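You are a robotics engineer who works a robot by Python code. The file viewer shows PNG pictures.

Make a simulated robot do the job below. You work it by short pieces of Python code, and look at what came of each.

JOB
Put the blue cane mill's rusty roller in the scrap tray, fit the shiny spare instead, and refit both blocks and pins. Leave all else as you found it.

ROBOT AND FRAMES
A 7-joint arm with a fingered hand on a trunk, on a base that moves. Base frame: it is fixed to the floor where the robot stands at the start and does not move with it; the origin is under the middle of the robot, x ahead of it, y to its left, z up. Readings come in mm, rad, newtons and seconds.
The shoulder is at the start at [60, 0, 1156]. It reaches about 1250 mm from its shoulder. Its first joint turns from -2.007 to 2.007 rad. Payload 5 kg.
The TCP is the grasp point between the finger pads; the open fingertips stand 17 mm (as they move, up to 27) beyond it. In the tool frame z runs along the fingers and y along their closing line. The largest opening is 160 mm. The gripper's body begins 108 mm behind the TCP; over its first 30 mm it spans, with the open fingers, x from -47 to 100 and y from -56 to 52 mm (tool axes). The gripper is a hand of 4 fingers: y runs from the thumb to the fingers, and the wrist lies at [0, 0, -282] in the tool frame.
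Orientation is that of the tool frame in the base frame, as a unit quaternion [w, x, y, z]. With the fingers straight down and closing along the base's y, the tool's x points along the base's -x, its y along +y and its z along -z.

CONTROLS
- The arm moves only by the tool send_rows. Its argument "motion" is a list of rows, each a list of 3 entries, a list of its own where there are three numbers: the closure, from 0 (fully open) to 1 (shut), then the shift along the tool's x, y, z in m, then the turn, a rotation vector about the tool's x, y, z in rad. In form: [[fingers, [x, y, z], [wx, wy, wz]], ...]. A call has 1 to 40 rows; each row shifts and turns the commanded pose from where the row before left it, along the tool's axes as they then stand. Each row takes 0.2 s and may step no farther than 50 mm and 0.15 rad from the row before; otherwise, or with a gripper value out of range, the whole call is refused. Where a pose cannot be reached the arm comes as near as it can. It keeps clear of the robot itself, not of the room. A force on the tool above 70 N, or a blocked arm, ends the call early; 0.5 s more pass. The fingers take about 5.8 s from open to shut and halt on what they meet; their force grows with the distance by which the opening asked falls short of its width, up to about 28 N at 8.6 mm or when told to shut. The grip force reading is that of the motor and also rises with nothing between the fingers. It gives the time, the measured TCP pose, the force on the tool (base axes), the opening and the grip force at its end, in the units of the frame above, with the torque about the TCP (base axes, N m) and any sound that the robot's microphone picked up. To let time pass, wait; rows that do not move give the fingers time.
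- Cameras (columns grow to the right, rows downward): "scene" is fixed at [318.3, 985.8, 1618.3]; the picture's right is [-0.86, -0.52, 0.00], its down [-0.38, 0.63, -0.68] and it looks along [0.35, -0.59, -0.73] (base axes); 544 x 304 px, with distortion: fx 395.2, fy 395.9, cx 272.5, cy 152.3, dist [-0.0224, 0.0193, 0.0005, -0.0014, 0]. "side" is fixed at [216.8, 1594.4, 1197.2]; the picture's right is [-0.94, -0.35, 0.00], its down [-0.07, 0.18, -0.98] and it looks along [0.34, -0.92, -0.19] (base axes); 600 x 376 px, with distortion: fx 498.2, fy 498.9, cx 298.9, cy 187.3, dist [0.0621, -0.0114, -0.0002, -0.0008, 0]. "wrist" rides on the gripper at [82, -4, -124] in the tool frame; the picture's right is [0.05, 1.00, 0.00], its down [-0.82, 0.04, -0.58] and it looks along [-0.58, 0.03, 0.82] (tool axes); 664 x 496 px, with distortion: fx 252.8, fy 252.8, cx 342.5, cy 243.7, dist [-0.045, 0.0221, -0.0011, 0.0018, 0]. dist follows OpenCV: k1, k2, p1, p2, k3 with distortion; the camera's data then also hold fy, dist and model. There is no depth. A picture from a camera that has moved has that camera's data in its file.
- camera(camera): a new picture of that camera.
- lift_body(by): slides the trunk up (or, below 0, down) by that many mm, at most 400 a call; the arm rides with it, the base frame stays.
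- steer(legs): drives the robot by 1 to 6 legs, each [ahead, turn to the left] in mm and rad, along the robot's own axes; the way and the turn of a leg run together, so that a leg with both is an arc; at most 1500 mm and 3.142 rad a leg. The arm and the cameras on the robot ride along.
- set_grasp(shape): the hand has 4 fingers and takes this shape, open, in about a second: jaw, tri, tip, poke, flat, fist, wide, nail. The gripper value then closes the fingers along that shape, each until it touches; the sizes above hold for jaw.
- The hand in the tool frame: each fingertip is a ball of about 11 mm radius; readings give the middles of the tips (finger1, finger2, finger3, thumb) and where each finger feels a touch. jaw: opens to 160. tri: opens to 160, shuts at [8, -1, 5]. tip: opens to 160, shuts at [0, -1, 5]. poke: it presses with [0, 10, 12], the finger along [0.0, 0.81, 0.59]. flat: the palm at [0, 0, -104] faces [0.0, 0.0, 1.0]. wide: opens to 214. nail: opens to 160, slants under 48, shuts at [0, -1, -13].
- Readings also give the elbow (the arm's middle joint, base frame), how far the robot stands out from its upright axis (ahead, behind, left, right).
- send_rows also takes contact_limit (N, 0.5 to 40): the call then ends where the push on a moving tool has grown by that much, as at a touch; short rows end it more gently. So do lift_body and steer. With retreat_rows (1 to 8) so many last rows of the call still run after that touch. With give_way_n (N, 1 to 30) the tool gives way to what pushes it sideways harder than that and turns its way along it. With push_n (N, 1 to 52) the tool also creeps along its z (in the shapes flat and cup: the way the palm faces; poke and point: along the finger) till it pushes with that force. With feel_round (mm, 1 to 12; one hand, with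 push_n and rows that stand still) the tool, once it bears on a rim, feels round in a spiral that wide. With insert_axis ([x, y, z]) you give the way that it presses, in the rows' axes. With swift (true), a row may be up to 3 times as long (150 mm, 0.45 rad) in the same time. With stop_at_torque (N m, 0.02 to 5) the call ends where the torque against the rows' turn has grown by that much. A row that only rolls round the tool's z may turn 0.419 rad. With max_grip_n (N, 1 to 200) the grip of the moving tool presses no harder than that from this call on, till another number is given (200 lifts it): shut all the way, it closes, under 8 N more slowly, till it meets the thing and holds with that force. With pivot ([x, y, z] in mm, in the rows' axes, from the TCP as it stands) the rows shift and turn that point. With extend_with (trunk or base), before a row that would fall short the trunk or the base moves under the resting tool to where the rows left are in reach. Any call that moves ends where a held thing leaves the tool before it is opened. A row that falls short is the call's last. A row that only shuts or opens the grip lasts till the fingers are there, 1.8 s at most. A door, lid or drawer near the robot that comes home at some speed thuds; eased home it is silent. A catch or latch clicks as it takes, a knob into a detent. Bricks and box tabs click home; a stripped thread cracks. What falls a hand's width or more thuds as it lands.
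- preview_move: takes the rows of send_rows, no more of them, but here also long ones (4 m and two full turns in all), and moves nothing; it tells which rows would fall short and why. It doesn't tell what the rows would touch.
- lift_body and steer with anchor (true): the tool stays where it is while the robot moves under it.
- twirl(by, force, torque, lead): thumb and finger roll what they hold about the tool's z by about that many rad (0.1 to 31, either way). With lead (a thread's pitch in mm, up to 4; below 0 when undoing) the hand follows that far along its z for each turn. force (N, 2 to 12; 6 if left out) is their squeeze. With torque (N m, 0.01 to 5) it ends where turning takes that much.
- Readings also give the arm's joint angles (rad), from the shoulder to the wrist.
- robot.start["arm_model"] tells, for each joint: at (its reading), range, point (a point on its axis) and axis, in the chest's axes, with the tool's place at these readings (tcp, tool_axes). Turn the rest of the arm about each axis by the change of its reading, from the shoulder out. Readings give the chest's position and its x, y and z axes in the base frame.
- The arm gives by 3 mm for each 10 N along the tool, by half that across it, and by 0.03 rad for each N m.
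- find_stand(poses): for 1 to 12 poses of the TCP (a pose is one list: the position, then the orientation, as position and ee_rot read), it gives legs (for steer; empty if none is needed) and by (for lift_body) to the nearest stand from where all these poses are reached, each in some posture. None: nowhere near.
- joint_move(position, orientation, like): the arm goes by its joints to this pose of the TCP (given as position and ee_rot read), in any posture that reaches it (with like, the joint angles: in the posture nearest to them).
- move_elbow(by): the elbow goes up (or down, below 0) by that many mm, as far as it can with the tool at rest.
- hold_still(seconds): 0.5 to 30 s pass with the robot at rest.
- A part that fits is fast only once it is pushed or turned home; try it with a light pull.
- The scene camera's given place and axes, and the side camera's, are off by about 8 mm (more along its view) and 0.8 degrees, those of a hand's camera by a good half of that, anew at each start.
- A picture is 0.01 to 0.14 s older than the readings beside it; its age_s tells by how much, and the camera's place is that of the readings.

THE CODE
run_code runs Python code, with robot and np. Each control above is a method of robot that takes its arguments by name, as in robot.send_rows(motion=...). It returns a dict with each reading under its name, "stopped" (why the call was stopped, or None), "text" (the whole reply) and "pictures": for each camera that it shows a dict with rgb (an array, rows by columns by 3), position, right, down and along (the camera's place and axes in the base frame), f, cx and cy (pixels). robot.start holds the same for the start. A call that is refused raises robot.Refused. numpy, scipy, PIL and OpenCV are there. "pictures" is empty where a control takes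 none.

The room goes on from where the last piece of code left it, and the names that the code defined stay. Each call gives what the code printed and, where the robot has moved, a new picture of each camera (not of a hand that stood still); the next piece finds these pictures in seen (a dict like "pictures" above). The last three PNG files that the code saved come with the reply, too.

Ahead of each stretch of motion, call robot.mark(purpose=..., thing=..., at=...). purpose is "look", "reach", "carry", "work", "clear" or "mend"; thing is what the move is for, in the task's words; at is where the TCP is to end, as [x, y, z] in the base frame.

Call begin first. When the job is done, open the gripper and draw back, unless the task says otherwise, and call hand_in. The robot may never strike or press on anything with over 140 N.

Request:
begin()

```text
The code runs in /workdir/runs/start0.
clock: 0.0
position: [298.4, 565.1, 1075.2]
ee_rot: [0.0, -0.001, 1.0, 0.0]
contact_force: [-0.2, 0.1, -0.1]
ft_torque: [0.03, -0.01, 0.02]
finger_gap: 160.0
grip_force: 0.1
shape: jaw
fingertips: [[29.9, 90.1, 6.7], [0.3, 89.4, 7.6], [-29.8, 89.4, 7.4], [0.9, -91.6, 3.7]]
joint angles: [-0.922, 0.387, 0.307, 1.857, -0.143, 0.92, -0.276]
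elbow: [186.6, 187.6, 1601.1]
trunk travel left (down, up): [-511.0, 479.0]
robot x, y, heading: [-4.5, -2.6, -0.0]
stands out: [355.0, 310.0, 667.0, 350.0]
chest position: [0.6, 0.1, 1155.9]
chest axes: [[1.0, 0.0, 0.0], [0.0, 1.0, -0.0003], [0.0, 0.0003, 1.0]]
at 0 s; pictures: scene, wrist, side
```

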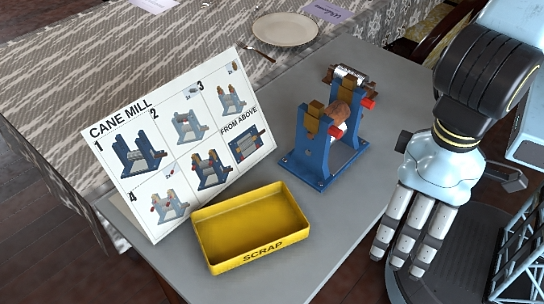

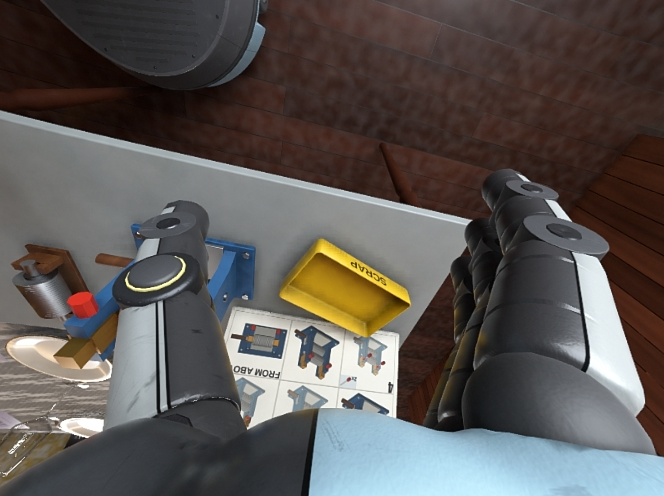

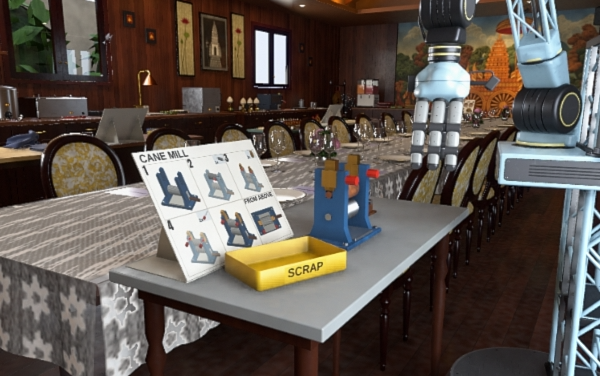

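```python
from PIL import Image
import cv2
print(robot.start.keys())
print(robot.start['arm_model'])
P=robot.start['pictures']
for k,v in P.items():
    print(k,{a:b for a,b in v.items() if a!='rgb'})
def crop(p,box,s,name):
    im=Image.fromarray(np.asarray(p['rgb']).astype(np.uint8)).crop(box)
    im=im.resize((im.width*s,im.height*s),Image.BICUBIC); im.save(name)
crop(P['scene'],(260,50,400,200),7,'a.png')
crop(P['scene'],(70,40,290,250),5,'b.png')
crop(P['side'],(290,140,400,260),8,'c.png')
```

```text
dict_keys(['stopped', 'text', 'clock', 'position', 'ee_rot', 'contact_force', 'ft_torque', 'finger_gap', 'grip_force', 'shape', 'fingertips', 'joint angles', 'elbow', 'trunk travel left (down, up)', 'robot x, y, heading', 'stands out', 'chest position', 'chest axes', 'pictures', 'arm_model'])
{'at': [-0.92206, 0.38676, 0.30753, 1.85703, -0.14399, 0.91926, -0.27506], 'range': [[-1.95477, 1.95477], [-0.31416, 2.70526], [-2.56563, 2.56563], [0.03491, 2.56563], [-2.86234, 2.86234], [-2.00713, 2.00713], [-3.00197, 3.00197]], 'point': [[60.0, -0.3, -99.9], [60.0, -0.3, 0.1], [94.1, 44.7, 138.8], [186.3, 187.9, 446.9], [231.2, 324.0, 391.5], [298.8, 563.9, 201.6], [298.8, 563.9, 131.6]], 'axis': [[0.0, 0.0003, -1.0], [-0.7968, 0.6042, 0.0001], [0.2279, 0.3003, 0.9262], [-0.9288, 0.3524, 0.1142], [0.2159, 0.7655, -0.6062], [-0.9624, 0.2716, 0.0002], [-0.0001, 0.0004, -1.0]], 'slides': [False, False, False, False, False, False, False], 'tcp': [298.8, 564.0, -80.1], 'tool_axes': [[-1.0, 0.0, 0.0001], [0.0, 1.0, 0.0004], [-0.0001, 0.0004, -1.0]]}
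scene {'position': array([ 318.3,  985.8, 1618.3]), 'right': array([-0.857 , -0.5154,  0.    ]), 'down': array([-0.3759,  0.6251, -0.6841]), 'along': array([ 0.3526, -0.5862, -0.7294]), 'f': 395.2, 'cx': 272.5, 'cy': 152.3, 'fy': 395.9, 'dist': array([-0.0224,  0.0193,  0.0005, -0.0014,  0.    ]), 'model': 'radial', 'age_s': 0.123}
wrist {'position': array([ 218.2,  559.5, 1199.6]), 'right': array([-0.0514,  0.9987, -0.    ]), 'down': array([0.8154, 0.0419, 0.5773]), 'along': array([ 0.5766,  0.0297, -0.8165]), 'f': 252.8, 'cx': 342.5, 'cy': 243.7, 'fy': 252.8, 'dist': array([-0.045 ,  0.0221, -0.0011,  0.0018,  0.    ]), 'model': 'radial', 'age_s': 0.104}
side {'position': array([ 216.8, 1594.4, 1197.2]), 'right': array([-0.9366, -0.3504,  0.    ]), 'down': array([-0.0657,  0.1757, -0.9822]), 'along': array([ 0.3442, -0.92  , -0.1876]), 'f': 498.2, 'cx': 298.9, 'cy': 187.3, 'fy': 498.9, 'dist': array([ 0.0621, -0.0114, -0.0002, -0.0008,  0.    ]), 'model': 'radial', 'age_s': 0.089}
at 0 s; pictures: a.png, b.png, c.png
```

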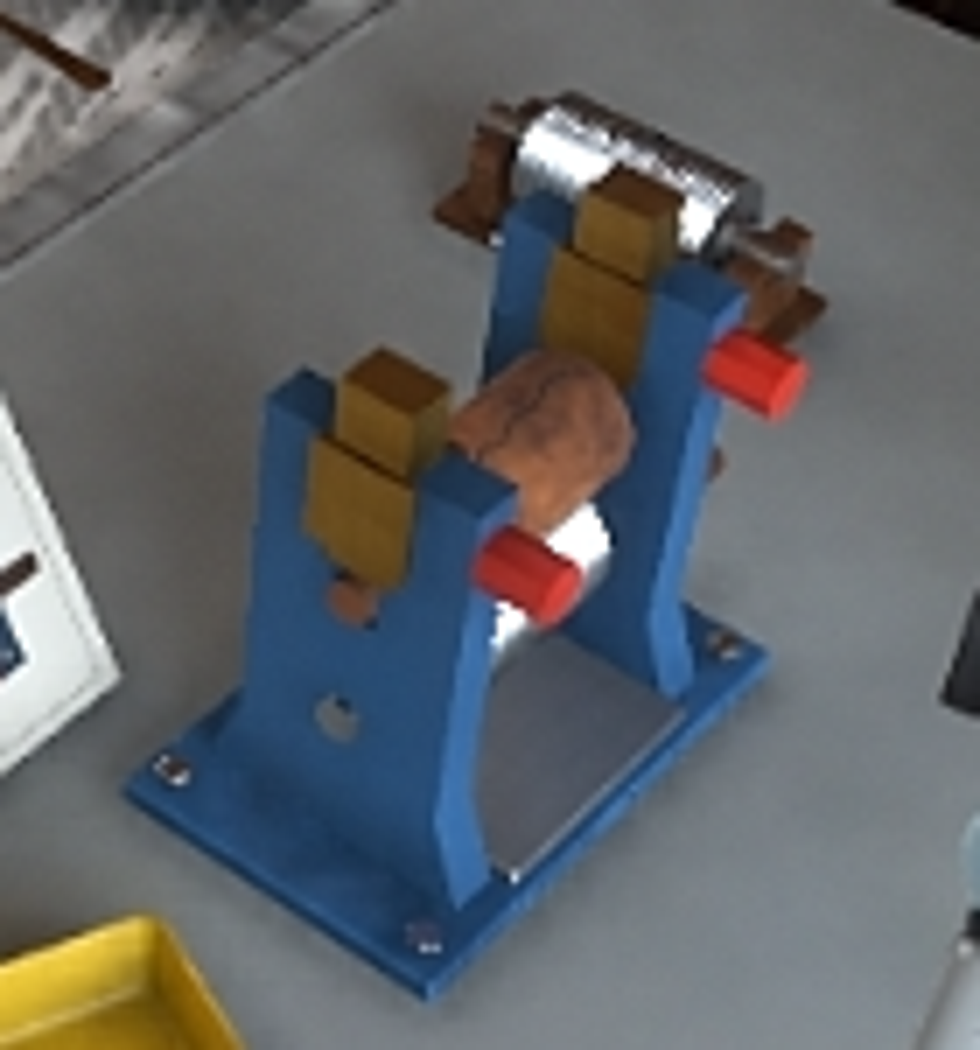

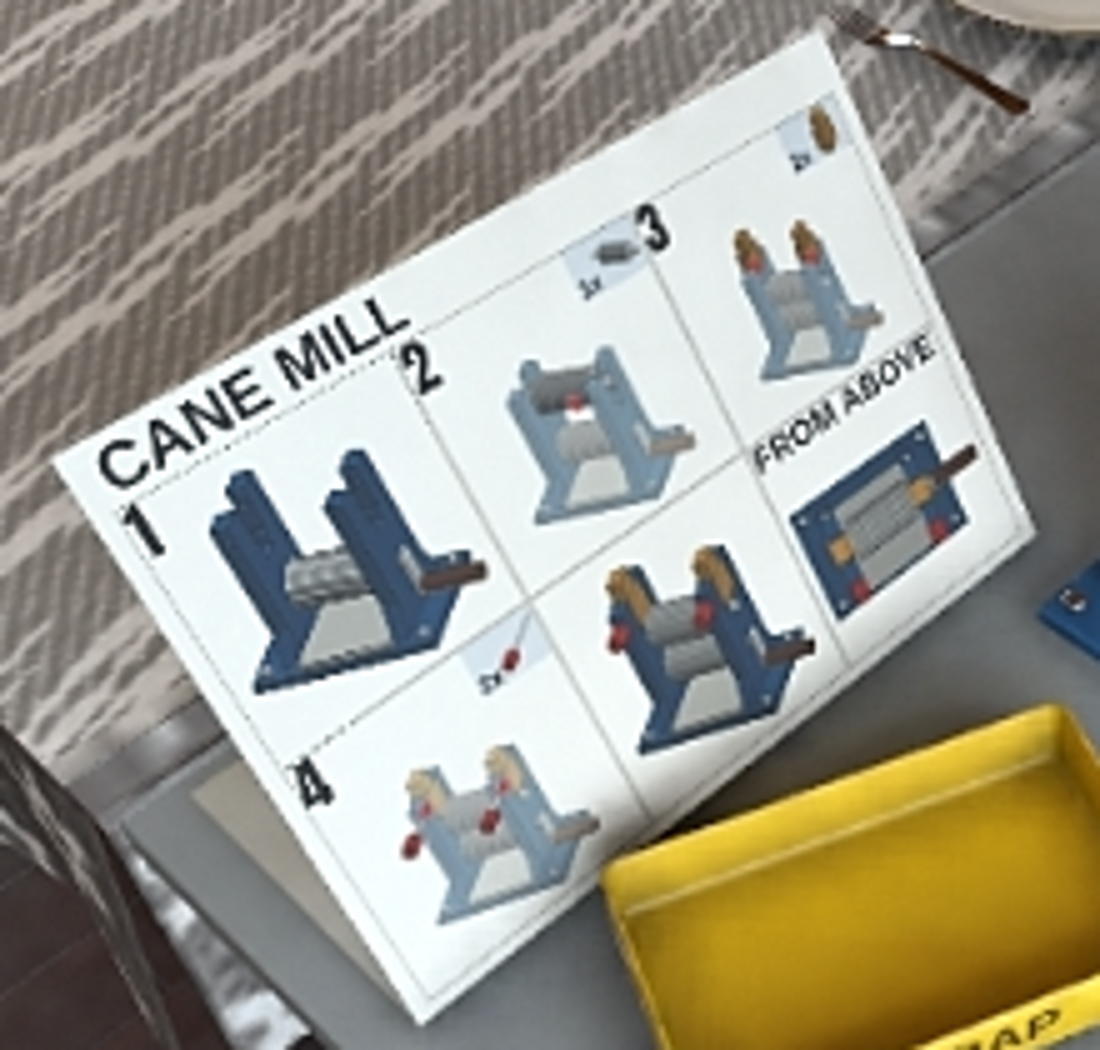

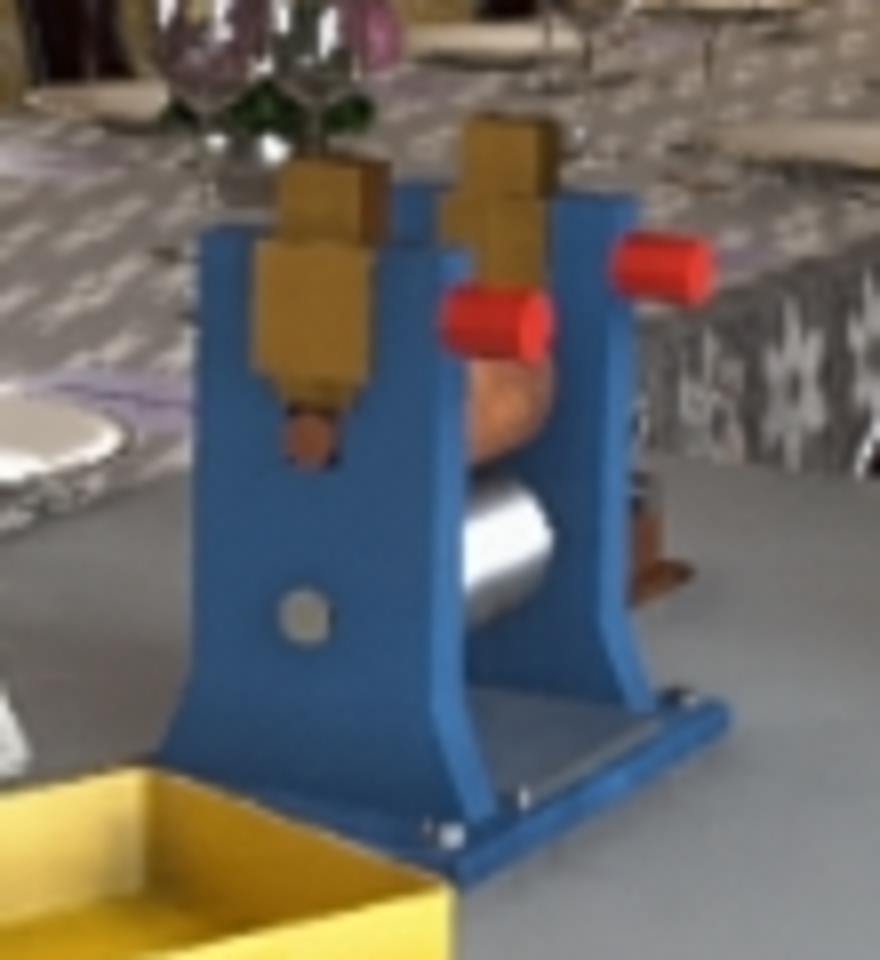

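```python
crop(P['wrist'],(0,200,280,400),4,'a.png')
im=Image.fromarray(P['wrist']['rgb']).crop((210,290,410,430)).rotate(180); im.resize((1200,840),Image.BICUBIC).save('b.png')
crop(P['side'],(120,130,300,290),6,'c.png')
```

```text
at 0 s; pictures: a.png, b.png, c.png
```

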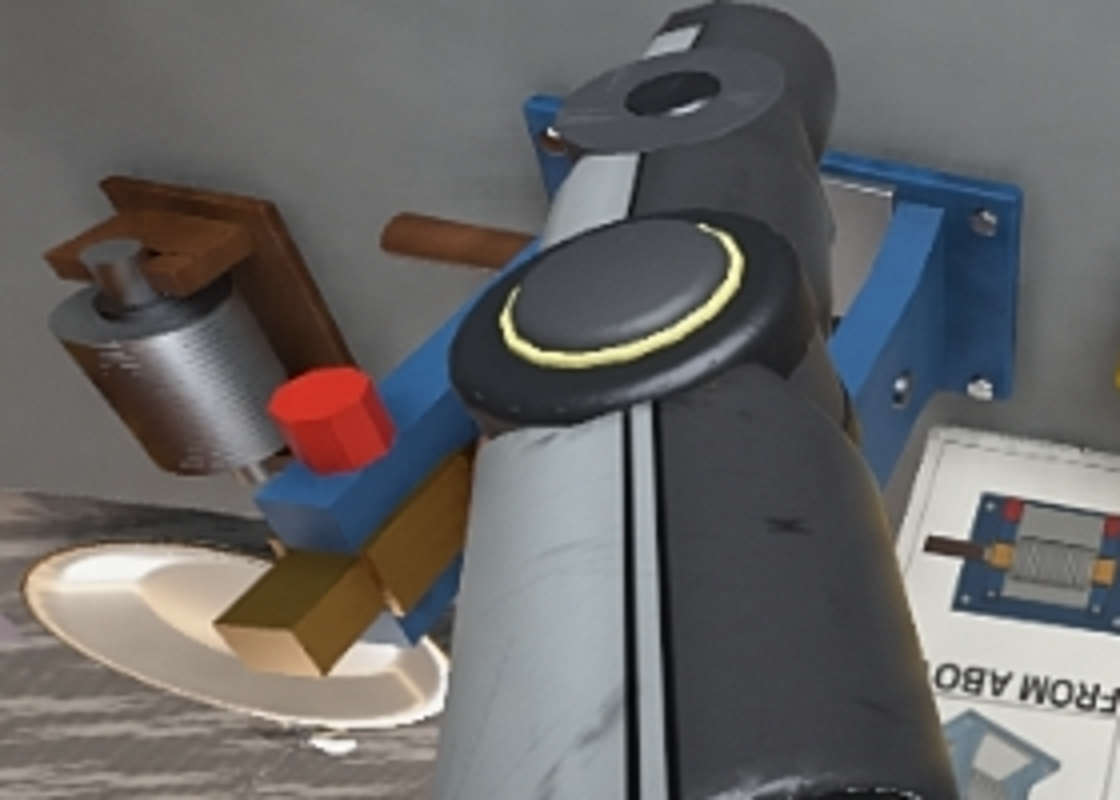

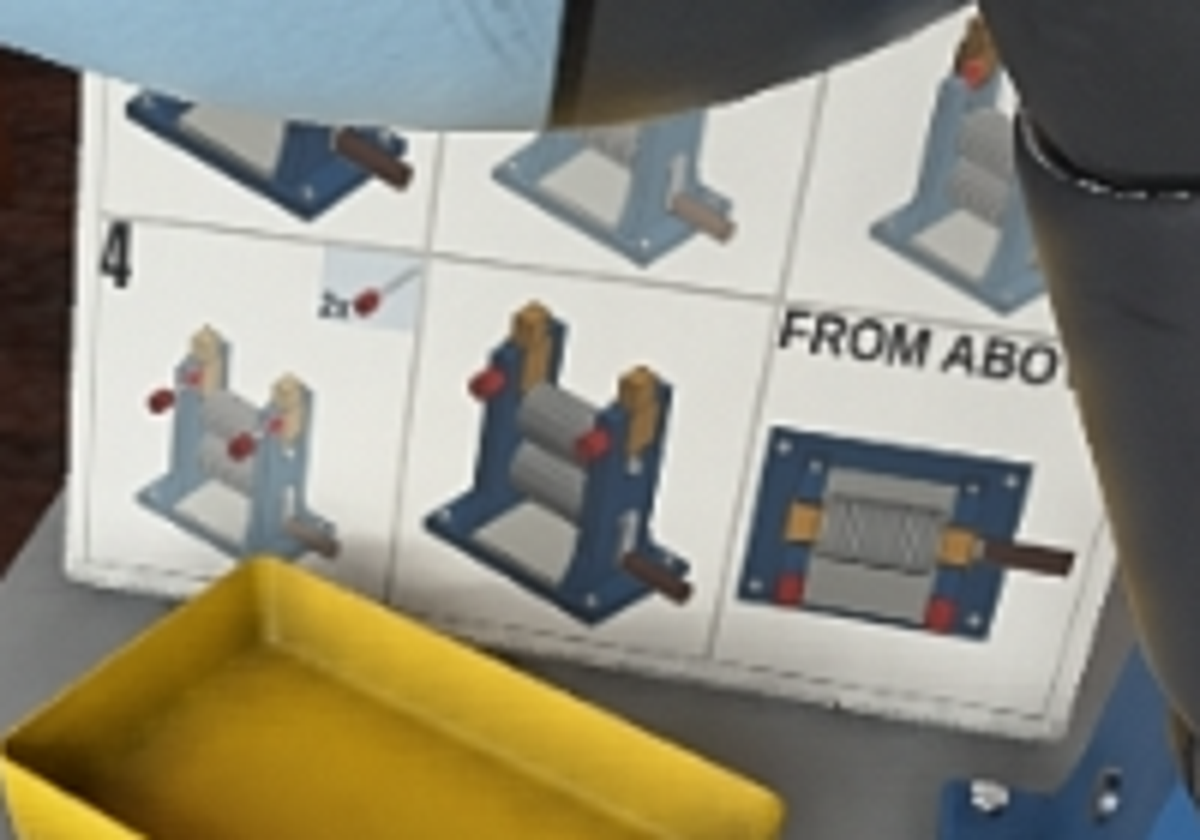

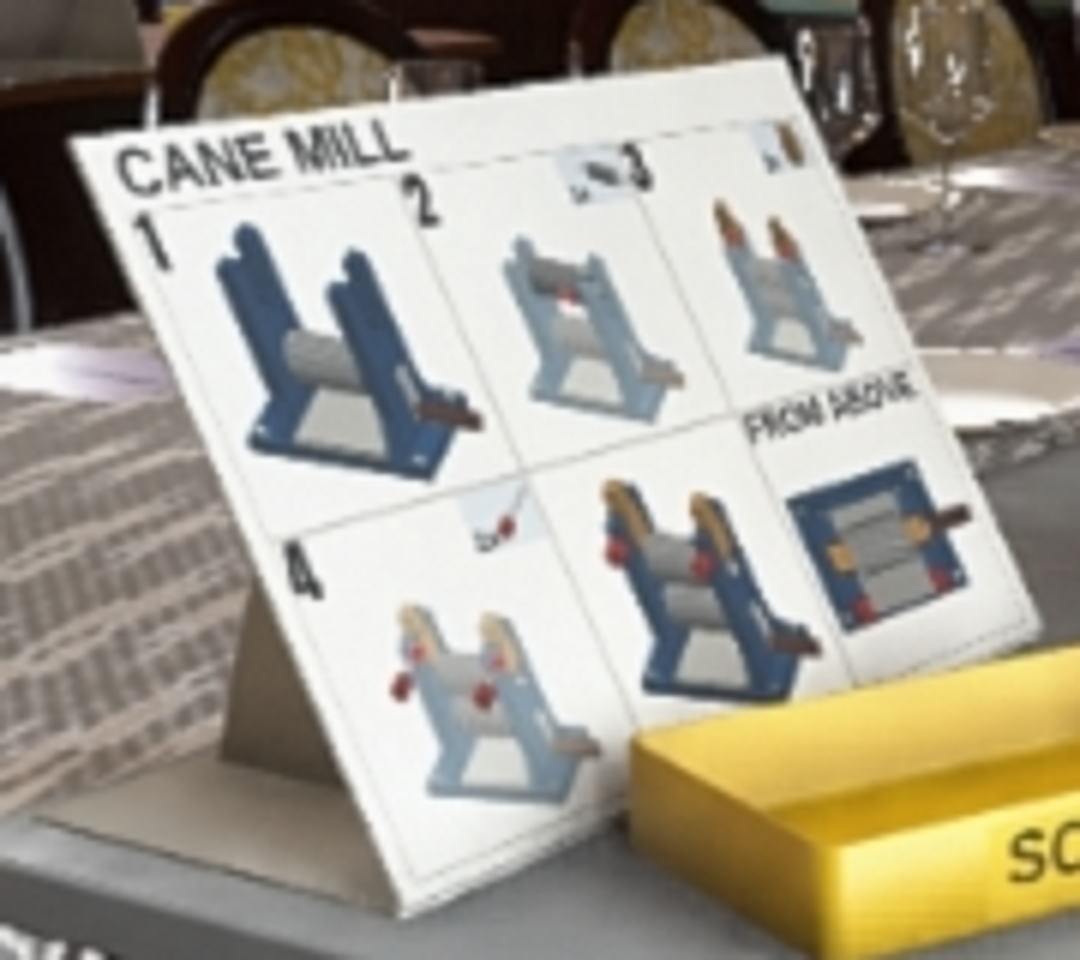

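```python
from scipy.spatial.transform import Rotation as Rot
from scipy.optimize import least_squares
def Kof(p): return np.array([[p['f'],0,p['cx']],[0,p['fy'],p['cy']],[0,0,1.]])
def Rof(p):
    M=np.array([p['right'],p['down'],p['along']],float)
    u,s,vt=np.linalg.svd(M); return u@vt
def ray(p,uv):
    n=cv2.undistortPointsIter(np.array([[uv]],float),Kof(p),np.array(p['dist']),None,None,(3,50,1e-9))[0,0]
    d=Rof(p).T@np.array([n[0],n[1],1.]); return np.array(p['position'],float),d/np.linalg.norm(d)
def proj(p,X):
    X=np.atleast_2d(np.array(X,float)); c=(X-p['position'])@Rof(p).T
    return cv2.projectPoints(c,np.zeros(3),np.zeros(3),Kof(p),np.array(p['dist']))[0][:,0]
def tri(obs):
    A=np.zeros((3,3));b=np.zeros(3)
    for p,uv in obs:
        o,d=ray(p,uv);M=np.eye(3)-np.outer(d,d);A+=M;b+=M@o
    X=np.linalg.solve(A,b)
    return X.round(1),[np.round(proj(p,X)[0]-uv,1).tolist() for p,uv in obs]
def onz(p,uv,z):
    o,d=ray(p,uv);return (o+d*(z-o[2])/d[2]).round(1)
def avg(cam,n=6):
    ps=[robot.camera(camera=cam)['pictures'][cam] for i in range(n)]
    q=dict(ps[-1]);q['rgb']=np.mean([p['rgb'].astype(float) for p in ps],0);return q
S0=avg('scene');D0=avg('side');W0=avg('wrist')
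def uc(box,s): return lambda x,y:(box[0]+(x+.5)/s-.5,box[1]+(y+.5)/s-.5)
s=uc((260,50),7);d=uc((290,140),8);w=uc((0,200),4)
pts={
'base near corner top':[(S0,s(430,985)),(D0,d(457,862)),(W0,w(1022,186))],
'base far corner top':[(S0,s(768,652)),(D0,d(728,705)),(W0,w(525,98))],
'pinL face':[(S0,s(562,598)),(D0,d(537,325))],
'pinR face':[(S0,s(789,391)),(D0,d(703,269)),(W0,w(315,393))],
'blockL top near':[(S0,s(413,415)),(D0,d(358,165))],
'blockR top near':[(S0,s(651,221)),(D0,d(537,119)),(W0,w(293,630))],
'frameL top near':[(S0,s(480,523)),(D0,d(441,250))],
'frameR top near':[(S0,s(716,319)),(D0,d(613,198)),(W0,w(328,509))],
}
for k,o in pts.items(): print(k,*tri(o))
crop(S0,(0,0,544,304),2,'a.png');crop(D0,(0,0,600,376),2,'b.png');crop(W0,(0,0,664,496),2,'c.png')
```

```text
base near corner top [529.8 392.5 801. ] [[-0.2, 4.3], [1.8, 1.1], [-4.3, 6.0]]
base far corner top [490.2 156.2 795.5] [[-0.4, 2.6], [1.2, 1.1], [-4.5, 4.6]]
pinL face [525.3 336.  970.3] [[-0.2, -0.1], [0.2, 0.0]]
pinR face [498.4 199.9 968. ] [[-0.9, 1.8], [0.3, 0.6], [-5.8, 3.2]]
blockL top near [ 588.1  331.4 1019.5] [[-0.3, -0.1], [0.3, 0.0]]
blockR top near [ 560.6  200.7 1019. ] [[-1.1, 2.1], [0.1, 0.7], [-7.5, 4.3]]
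frameL top near [556.2 341.5 994.2] [[-0.4, -0.1], [0.4, 0.1]]
frameR top near [529.3 207.4 992.9] [[-1.4, 1.9], [0.5, 0.7], [-6.6, 3.7]]
at 0 s; pictures: a.png, b.png, c.png
```

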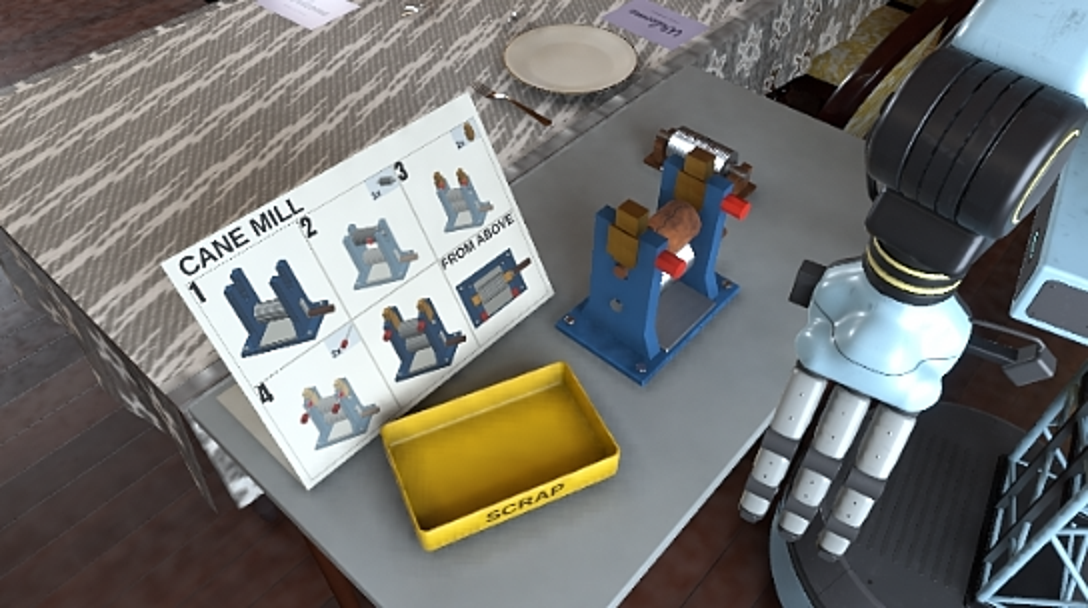

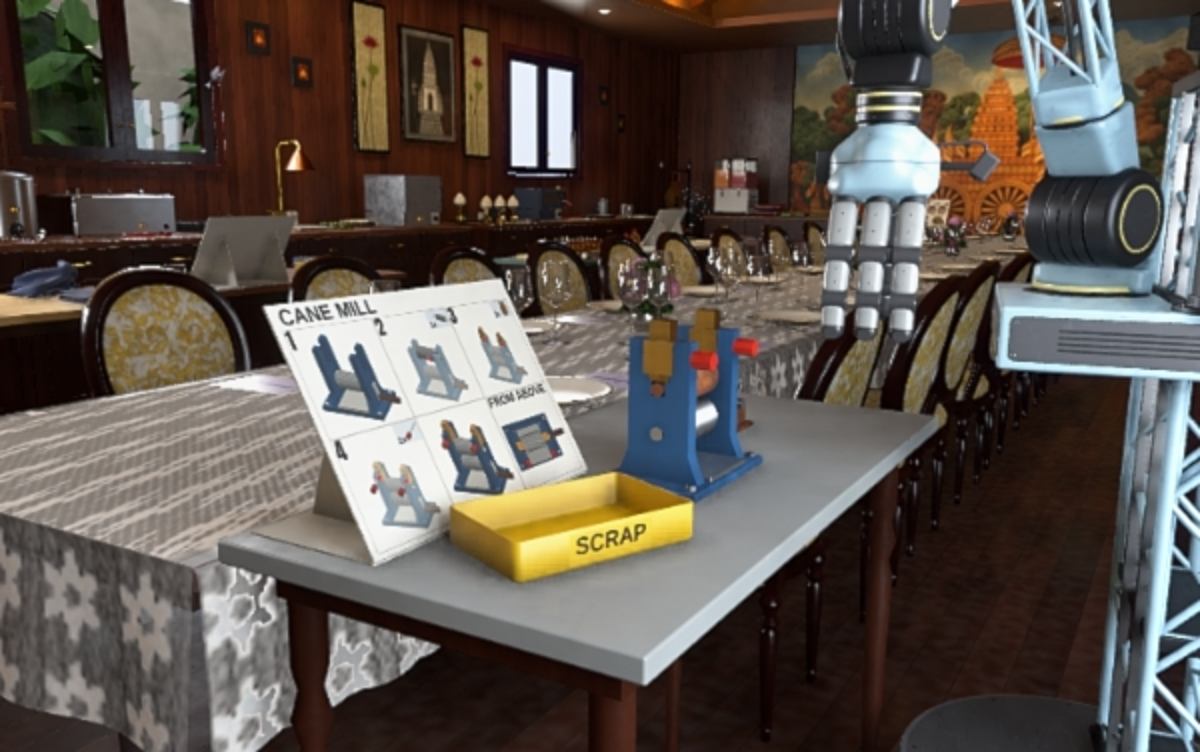

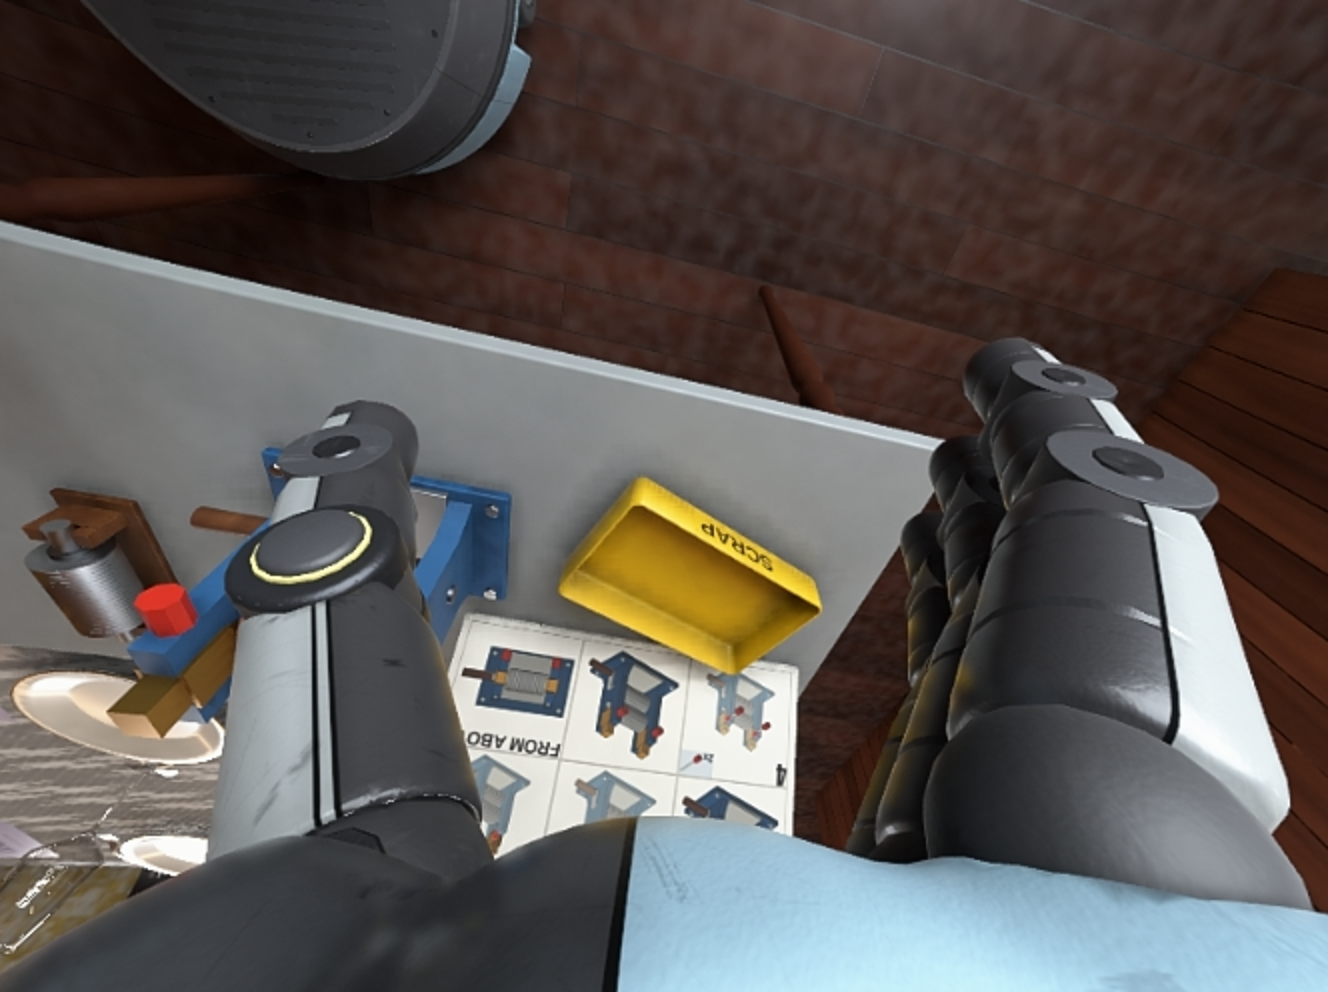

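```python
def q2R(q): return Rot.from_quat([q[1],q[2],q[3],q[0]])
def R2q(R): x,y,z,w_=R.as_quat(); return [w_,x,y,z]
def down(yaw_deg,tilt=0):
    # fingers down; yaw about base z; tilt about tool y
    return Rot.from_euler('z',yaw_deg,degrees=True)*Rot.from_matrix(np.diag([-1.,1,-1]))*Rot.from_euler('y',tilt,degrees=True)
class St: pass
st=St(); st.r=robot.start; st.p=np.array(robot.start['position'],float); st.R=q2R(robot.start['ee_rot']); st.g=0.0
def show(r):
    print('t',r['clock'],'stop',r['stopped'],'pos',r['position'],'q',r['ee_rot'],'F',r['contact_force'],'T',r['ft_torque'],'gap',r['finger_gap'],'grip',r['grip_force'])
    for k in r:
        if k not in ('stopped','text','clock','position','ee_rot','contact_force','ft_torque','finger_gap','grip_force','shape','elbow','trunk travel left (down, up)','robot x, y, heading','stands out','chest position','chest axes','pictures'): print('   ',k,r[k])
def rows_from(poses,p=None,R=None):
    p=st.p.copy() if p is None else p; R=st.R if R is None else R; rows=[]
    for (q,Q,g) in poses:
        rows.append([float(np.clip(g,0,1)),(R.inv().apply(q-p)/1000).tolist(),(R.inv()*Q).as_rotvec().tolist()]); p=q;R=Q
    return rows
def plan(wps,step=40,rstep=0.12,blend=25,acc=15):
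    # wps: list of (pos,R or None,g or None); rounded corners, eased speed
    Ps=[st.p.copy()];Rs=[st.R];Gs=[st.g]
    for w_ in wps:
        Ps.append(np.array(w_[0],float));Rs.append(w_[1] if len(w_)>1 and w_[1] is not None else Rs[-1]);Gs.append(w_[2] if len(w_)>2 and w_[2] is not None else Gs[-1])
    L=[max(np.linalg.norm(Ps[i+1]-Ps[i]),(Rs[i].inv()*Rs[i+1]).magnitude()*step/rstep,1e-6) for i in range(len(Ps)-1)]
    S=np.r_[0,np.cumsum(L)]
    def lin(s):
        i=min(max(np.searchsorted(S,s,'right')-1,0),len(L)-1);t=(s-S[i])/L[i]
        return Ps[i]+(Ps[i+1]-Ps[i])*t,Rs[i]*Rot.from_rotvec((Rs[i].inv()*Rs[i+1]).as_rotvec()*t),Gs[i]+(Gs[i+1]-Gs[i])*t
    def at(s):
        p,R,g=lin(s)
        for i in range(1,len(Ps)-1):
            b=min(blend,L[i-1]/2,L[i]/2)
            if abs(s-S[i])<b:
                t=(s-S[i]+b)/(2*b);p=(1-t)**2*lin(S[i]-b)[0]+2*t*(1-t)*Ps[i]+t*t*lin(S[i]+b)[0]
        return p,R,g
    n=1
    while True:
        v=np.array([min(step,acc*(k+.6),acc*(n-k-.4)) for k in range(n)])
        if v.sum()>=S[-1]: break
        n+=1
    return [at(x) for x in np.cumsum(v)*S[-1]/v.sum()]
def run(poses,quiet=False,**kw):
    for i in range(0,len(poses),40):
        ch=poses[i:i+40]
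        r=robot.send_rows(motion=rows_from(ch),**kw); st.r=r
        st.p,st.R,st.g=ch[-1][0].copy(),ch[-1][1],ch[-1][2]
        if r['stopped'] or any(k in kw for k in('push_n','give_way_n')):
            st.p=np.array(r['position'],float); st.R=q2R(r['ee_rot'])
            if r['stopped']: break
    if not quiet: show(r); print('    cmd',st.p.round(1),'rot err deg',np.degrees((st.R.inv()*q2R(r['ee_rot'])).as_rotvec()).round(2))
    return r
def go(wps,step=40,rstep=0.12,blend=25,acc=15,**kw): return run(plan(wps,step,rstep,blend,acc),**kw)
V={'0':dict(w=W0,s=S0,d=D0,r=robot.start)}
def snap(name,n=4):
    r=robot.camera(camera='wrist')
    V[name]=dict(w=avg('wrist',n),s=avg('scene',n),d=avg('side',n),r=r if 'position' in r else st.r); return V[name]
def gfor(gap): return 1-gap/160
print(robot.camera(camera='wrist')['text'])
robot.mark(purpose='reach',thing='right pin',at=[512,197,975])
r=robot.set_grasp(shape='tip');show(r)
go([([405,381,1085],down(-11.3),0)])
snap('1')
crop(V['1']['w'],(0,0,664,496),2,'a.png')
```

```text
taken
t 0.9 stop None pos [298.4, 565.2, 1075.2] q [0.0, -0.001, 1.0, 0.0] F [0.1, -0.1, -1.4] T [-0.02, 0.0, 0.0] gap 160.0 grip 0.1
    fingertips [[30.4, 122.5, -13.0], [0.3, 89.4, 7.6], [-30.3, 122.4, -13.5], [-0.8, -93.3, 3.8]]
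    joint angles [-0.922, 0.387, 0.307, 1.857, -0.143, 0.92, -0.276]
t 3.0 stop None pos [404.1, 381.6, 1085.2] q [0.001, 0.101, 0.995, 0.001] F [0.0, -0.6, 0.6] T [0.04, -0.02, -0.03] gap 160.0 grip 0.0
    fingertips [[30.2, 117.9, -9.5], [0.2, 89.8, 5.6], [-30.5, 118.1, -8.8], [-0.8, -93.3, 3.8]]
    joint angles [-0.642, 0.195, 0.215, 2.096, -0.058, 0.853, -0.48]
    joints allow a turn about the tool's z of [3.665, -2.618]
    cmd [ 405.  381. 1085.] rot err deg [-0.13 -0.1   0.29]
at 3 s; pictures: scene, wrist, side, a.png
```

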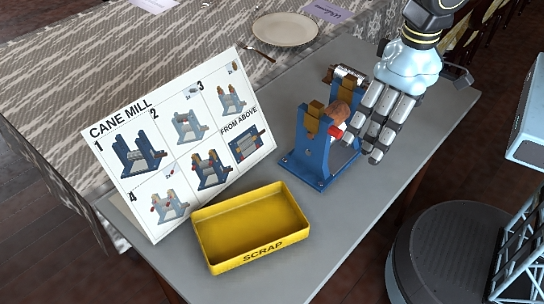

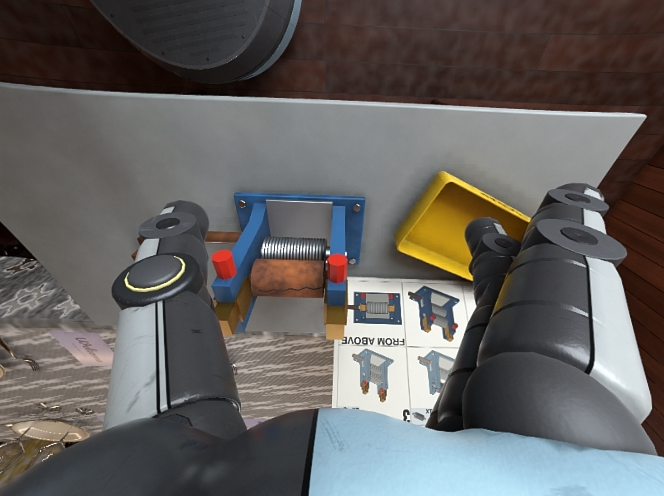

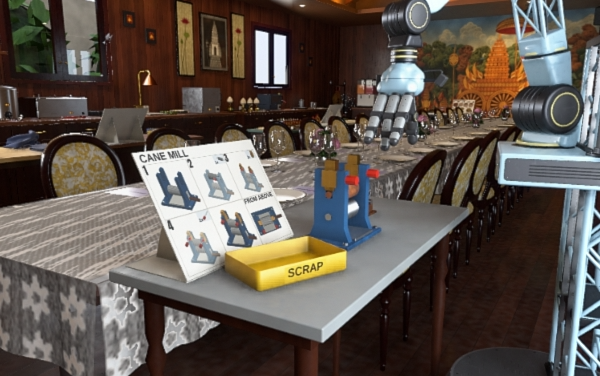

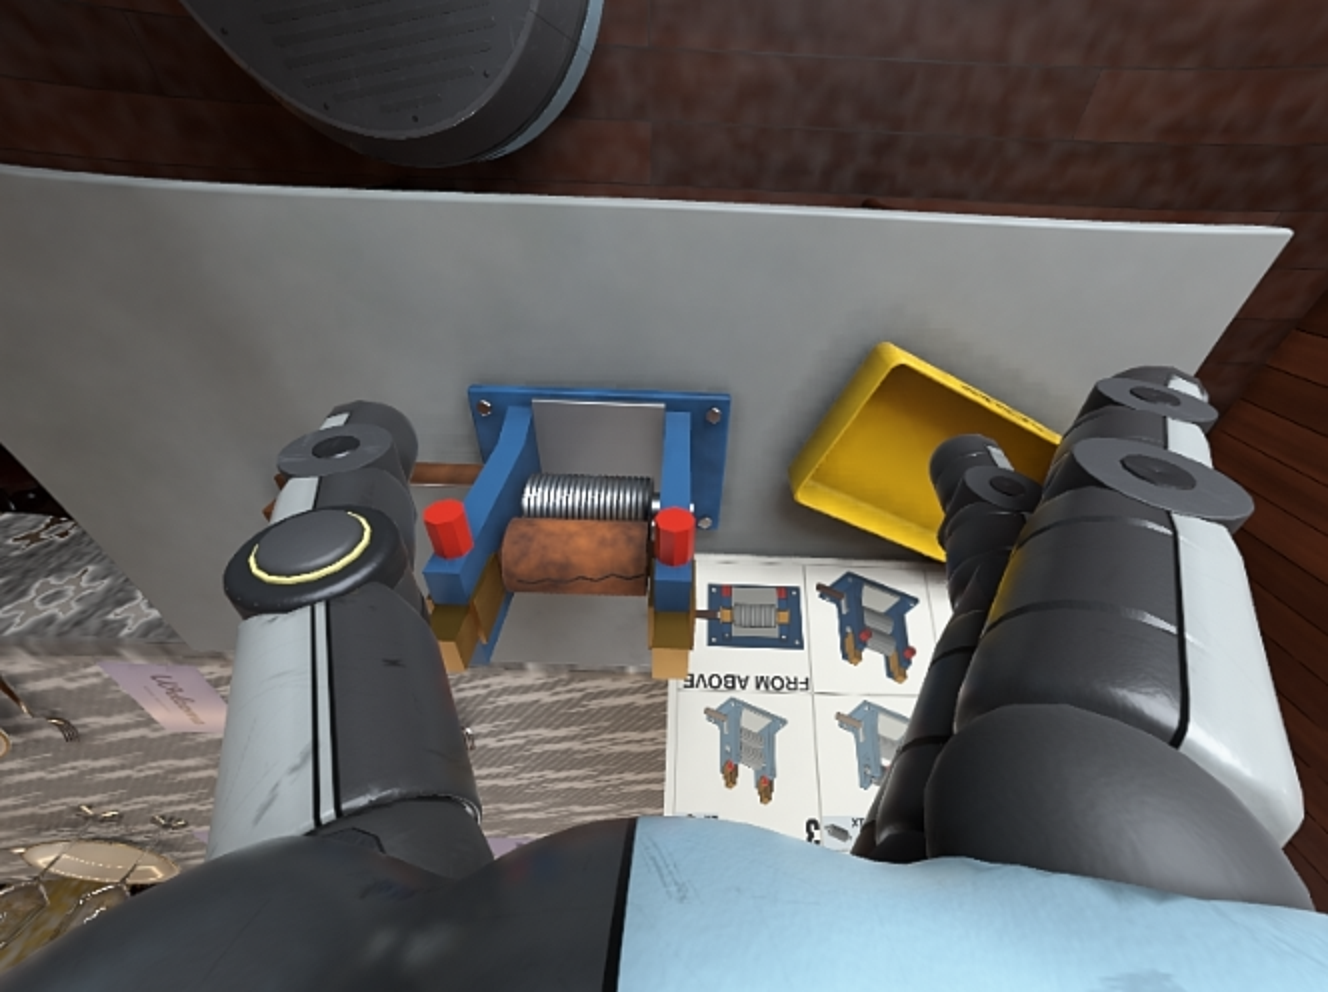

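```python
go([([470,272,1065],down(-11.3),0)])
snap('2')
crop(V['1']['w'],(200,180,380,350),6,'a.png')
crop(V['2']['w'],(200,130,500,370),4,'b.png')
```

```text
t 4.7 stop None pos [469.2, 269.6, 1066.2] q [0.001, 0.101, 0.995, 0.001] F [-1.5, -0.6, -0.2] T [0.0, -0.01, 0.03] gap 160.0 grip 0.0
    fingertips [[30.1, 123.5, -14.7], [0.2, 89.8, 5.6], [-30.9, 123.5, -14.8], [-0.8, -93.3, 3.8]]
    joint angles [-0.457, 0.178, 0.138, 2.169, -0.035, 0.794, -0.752]
    joints allow a turn about the tool's z of [3.84, -3.316]
    cmd [ 470.  272. 1065.] rot err deg [-0.13 -0.1   0.29]
at 5 s; pictures: scene, wrist, side, a.png, b.png
```

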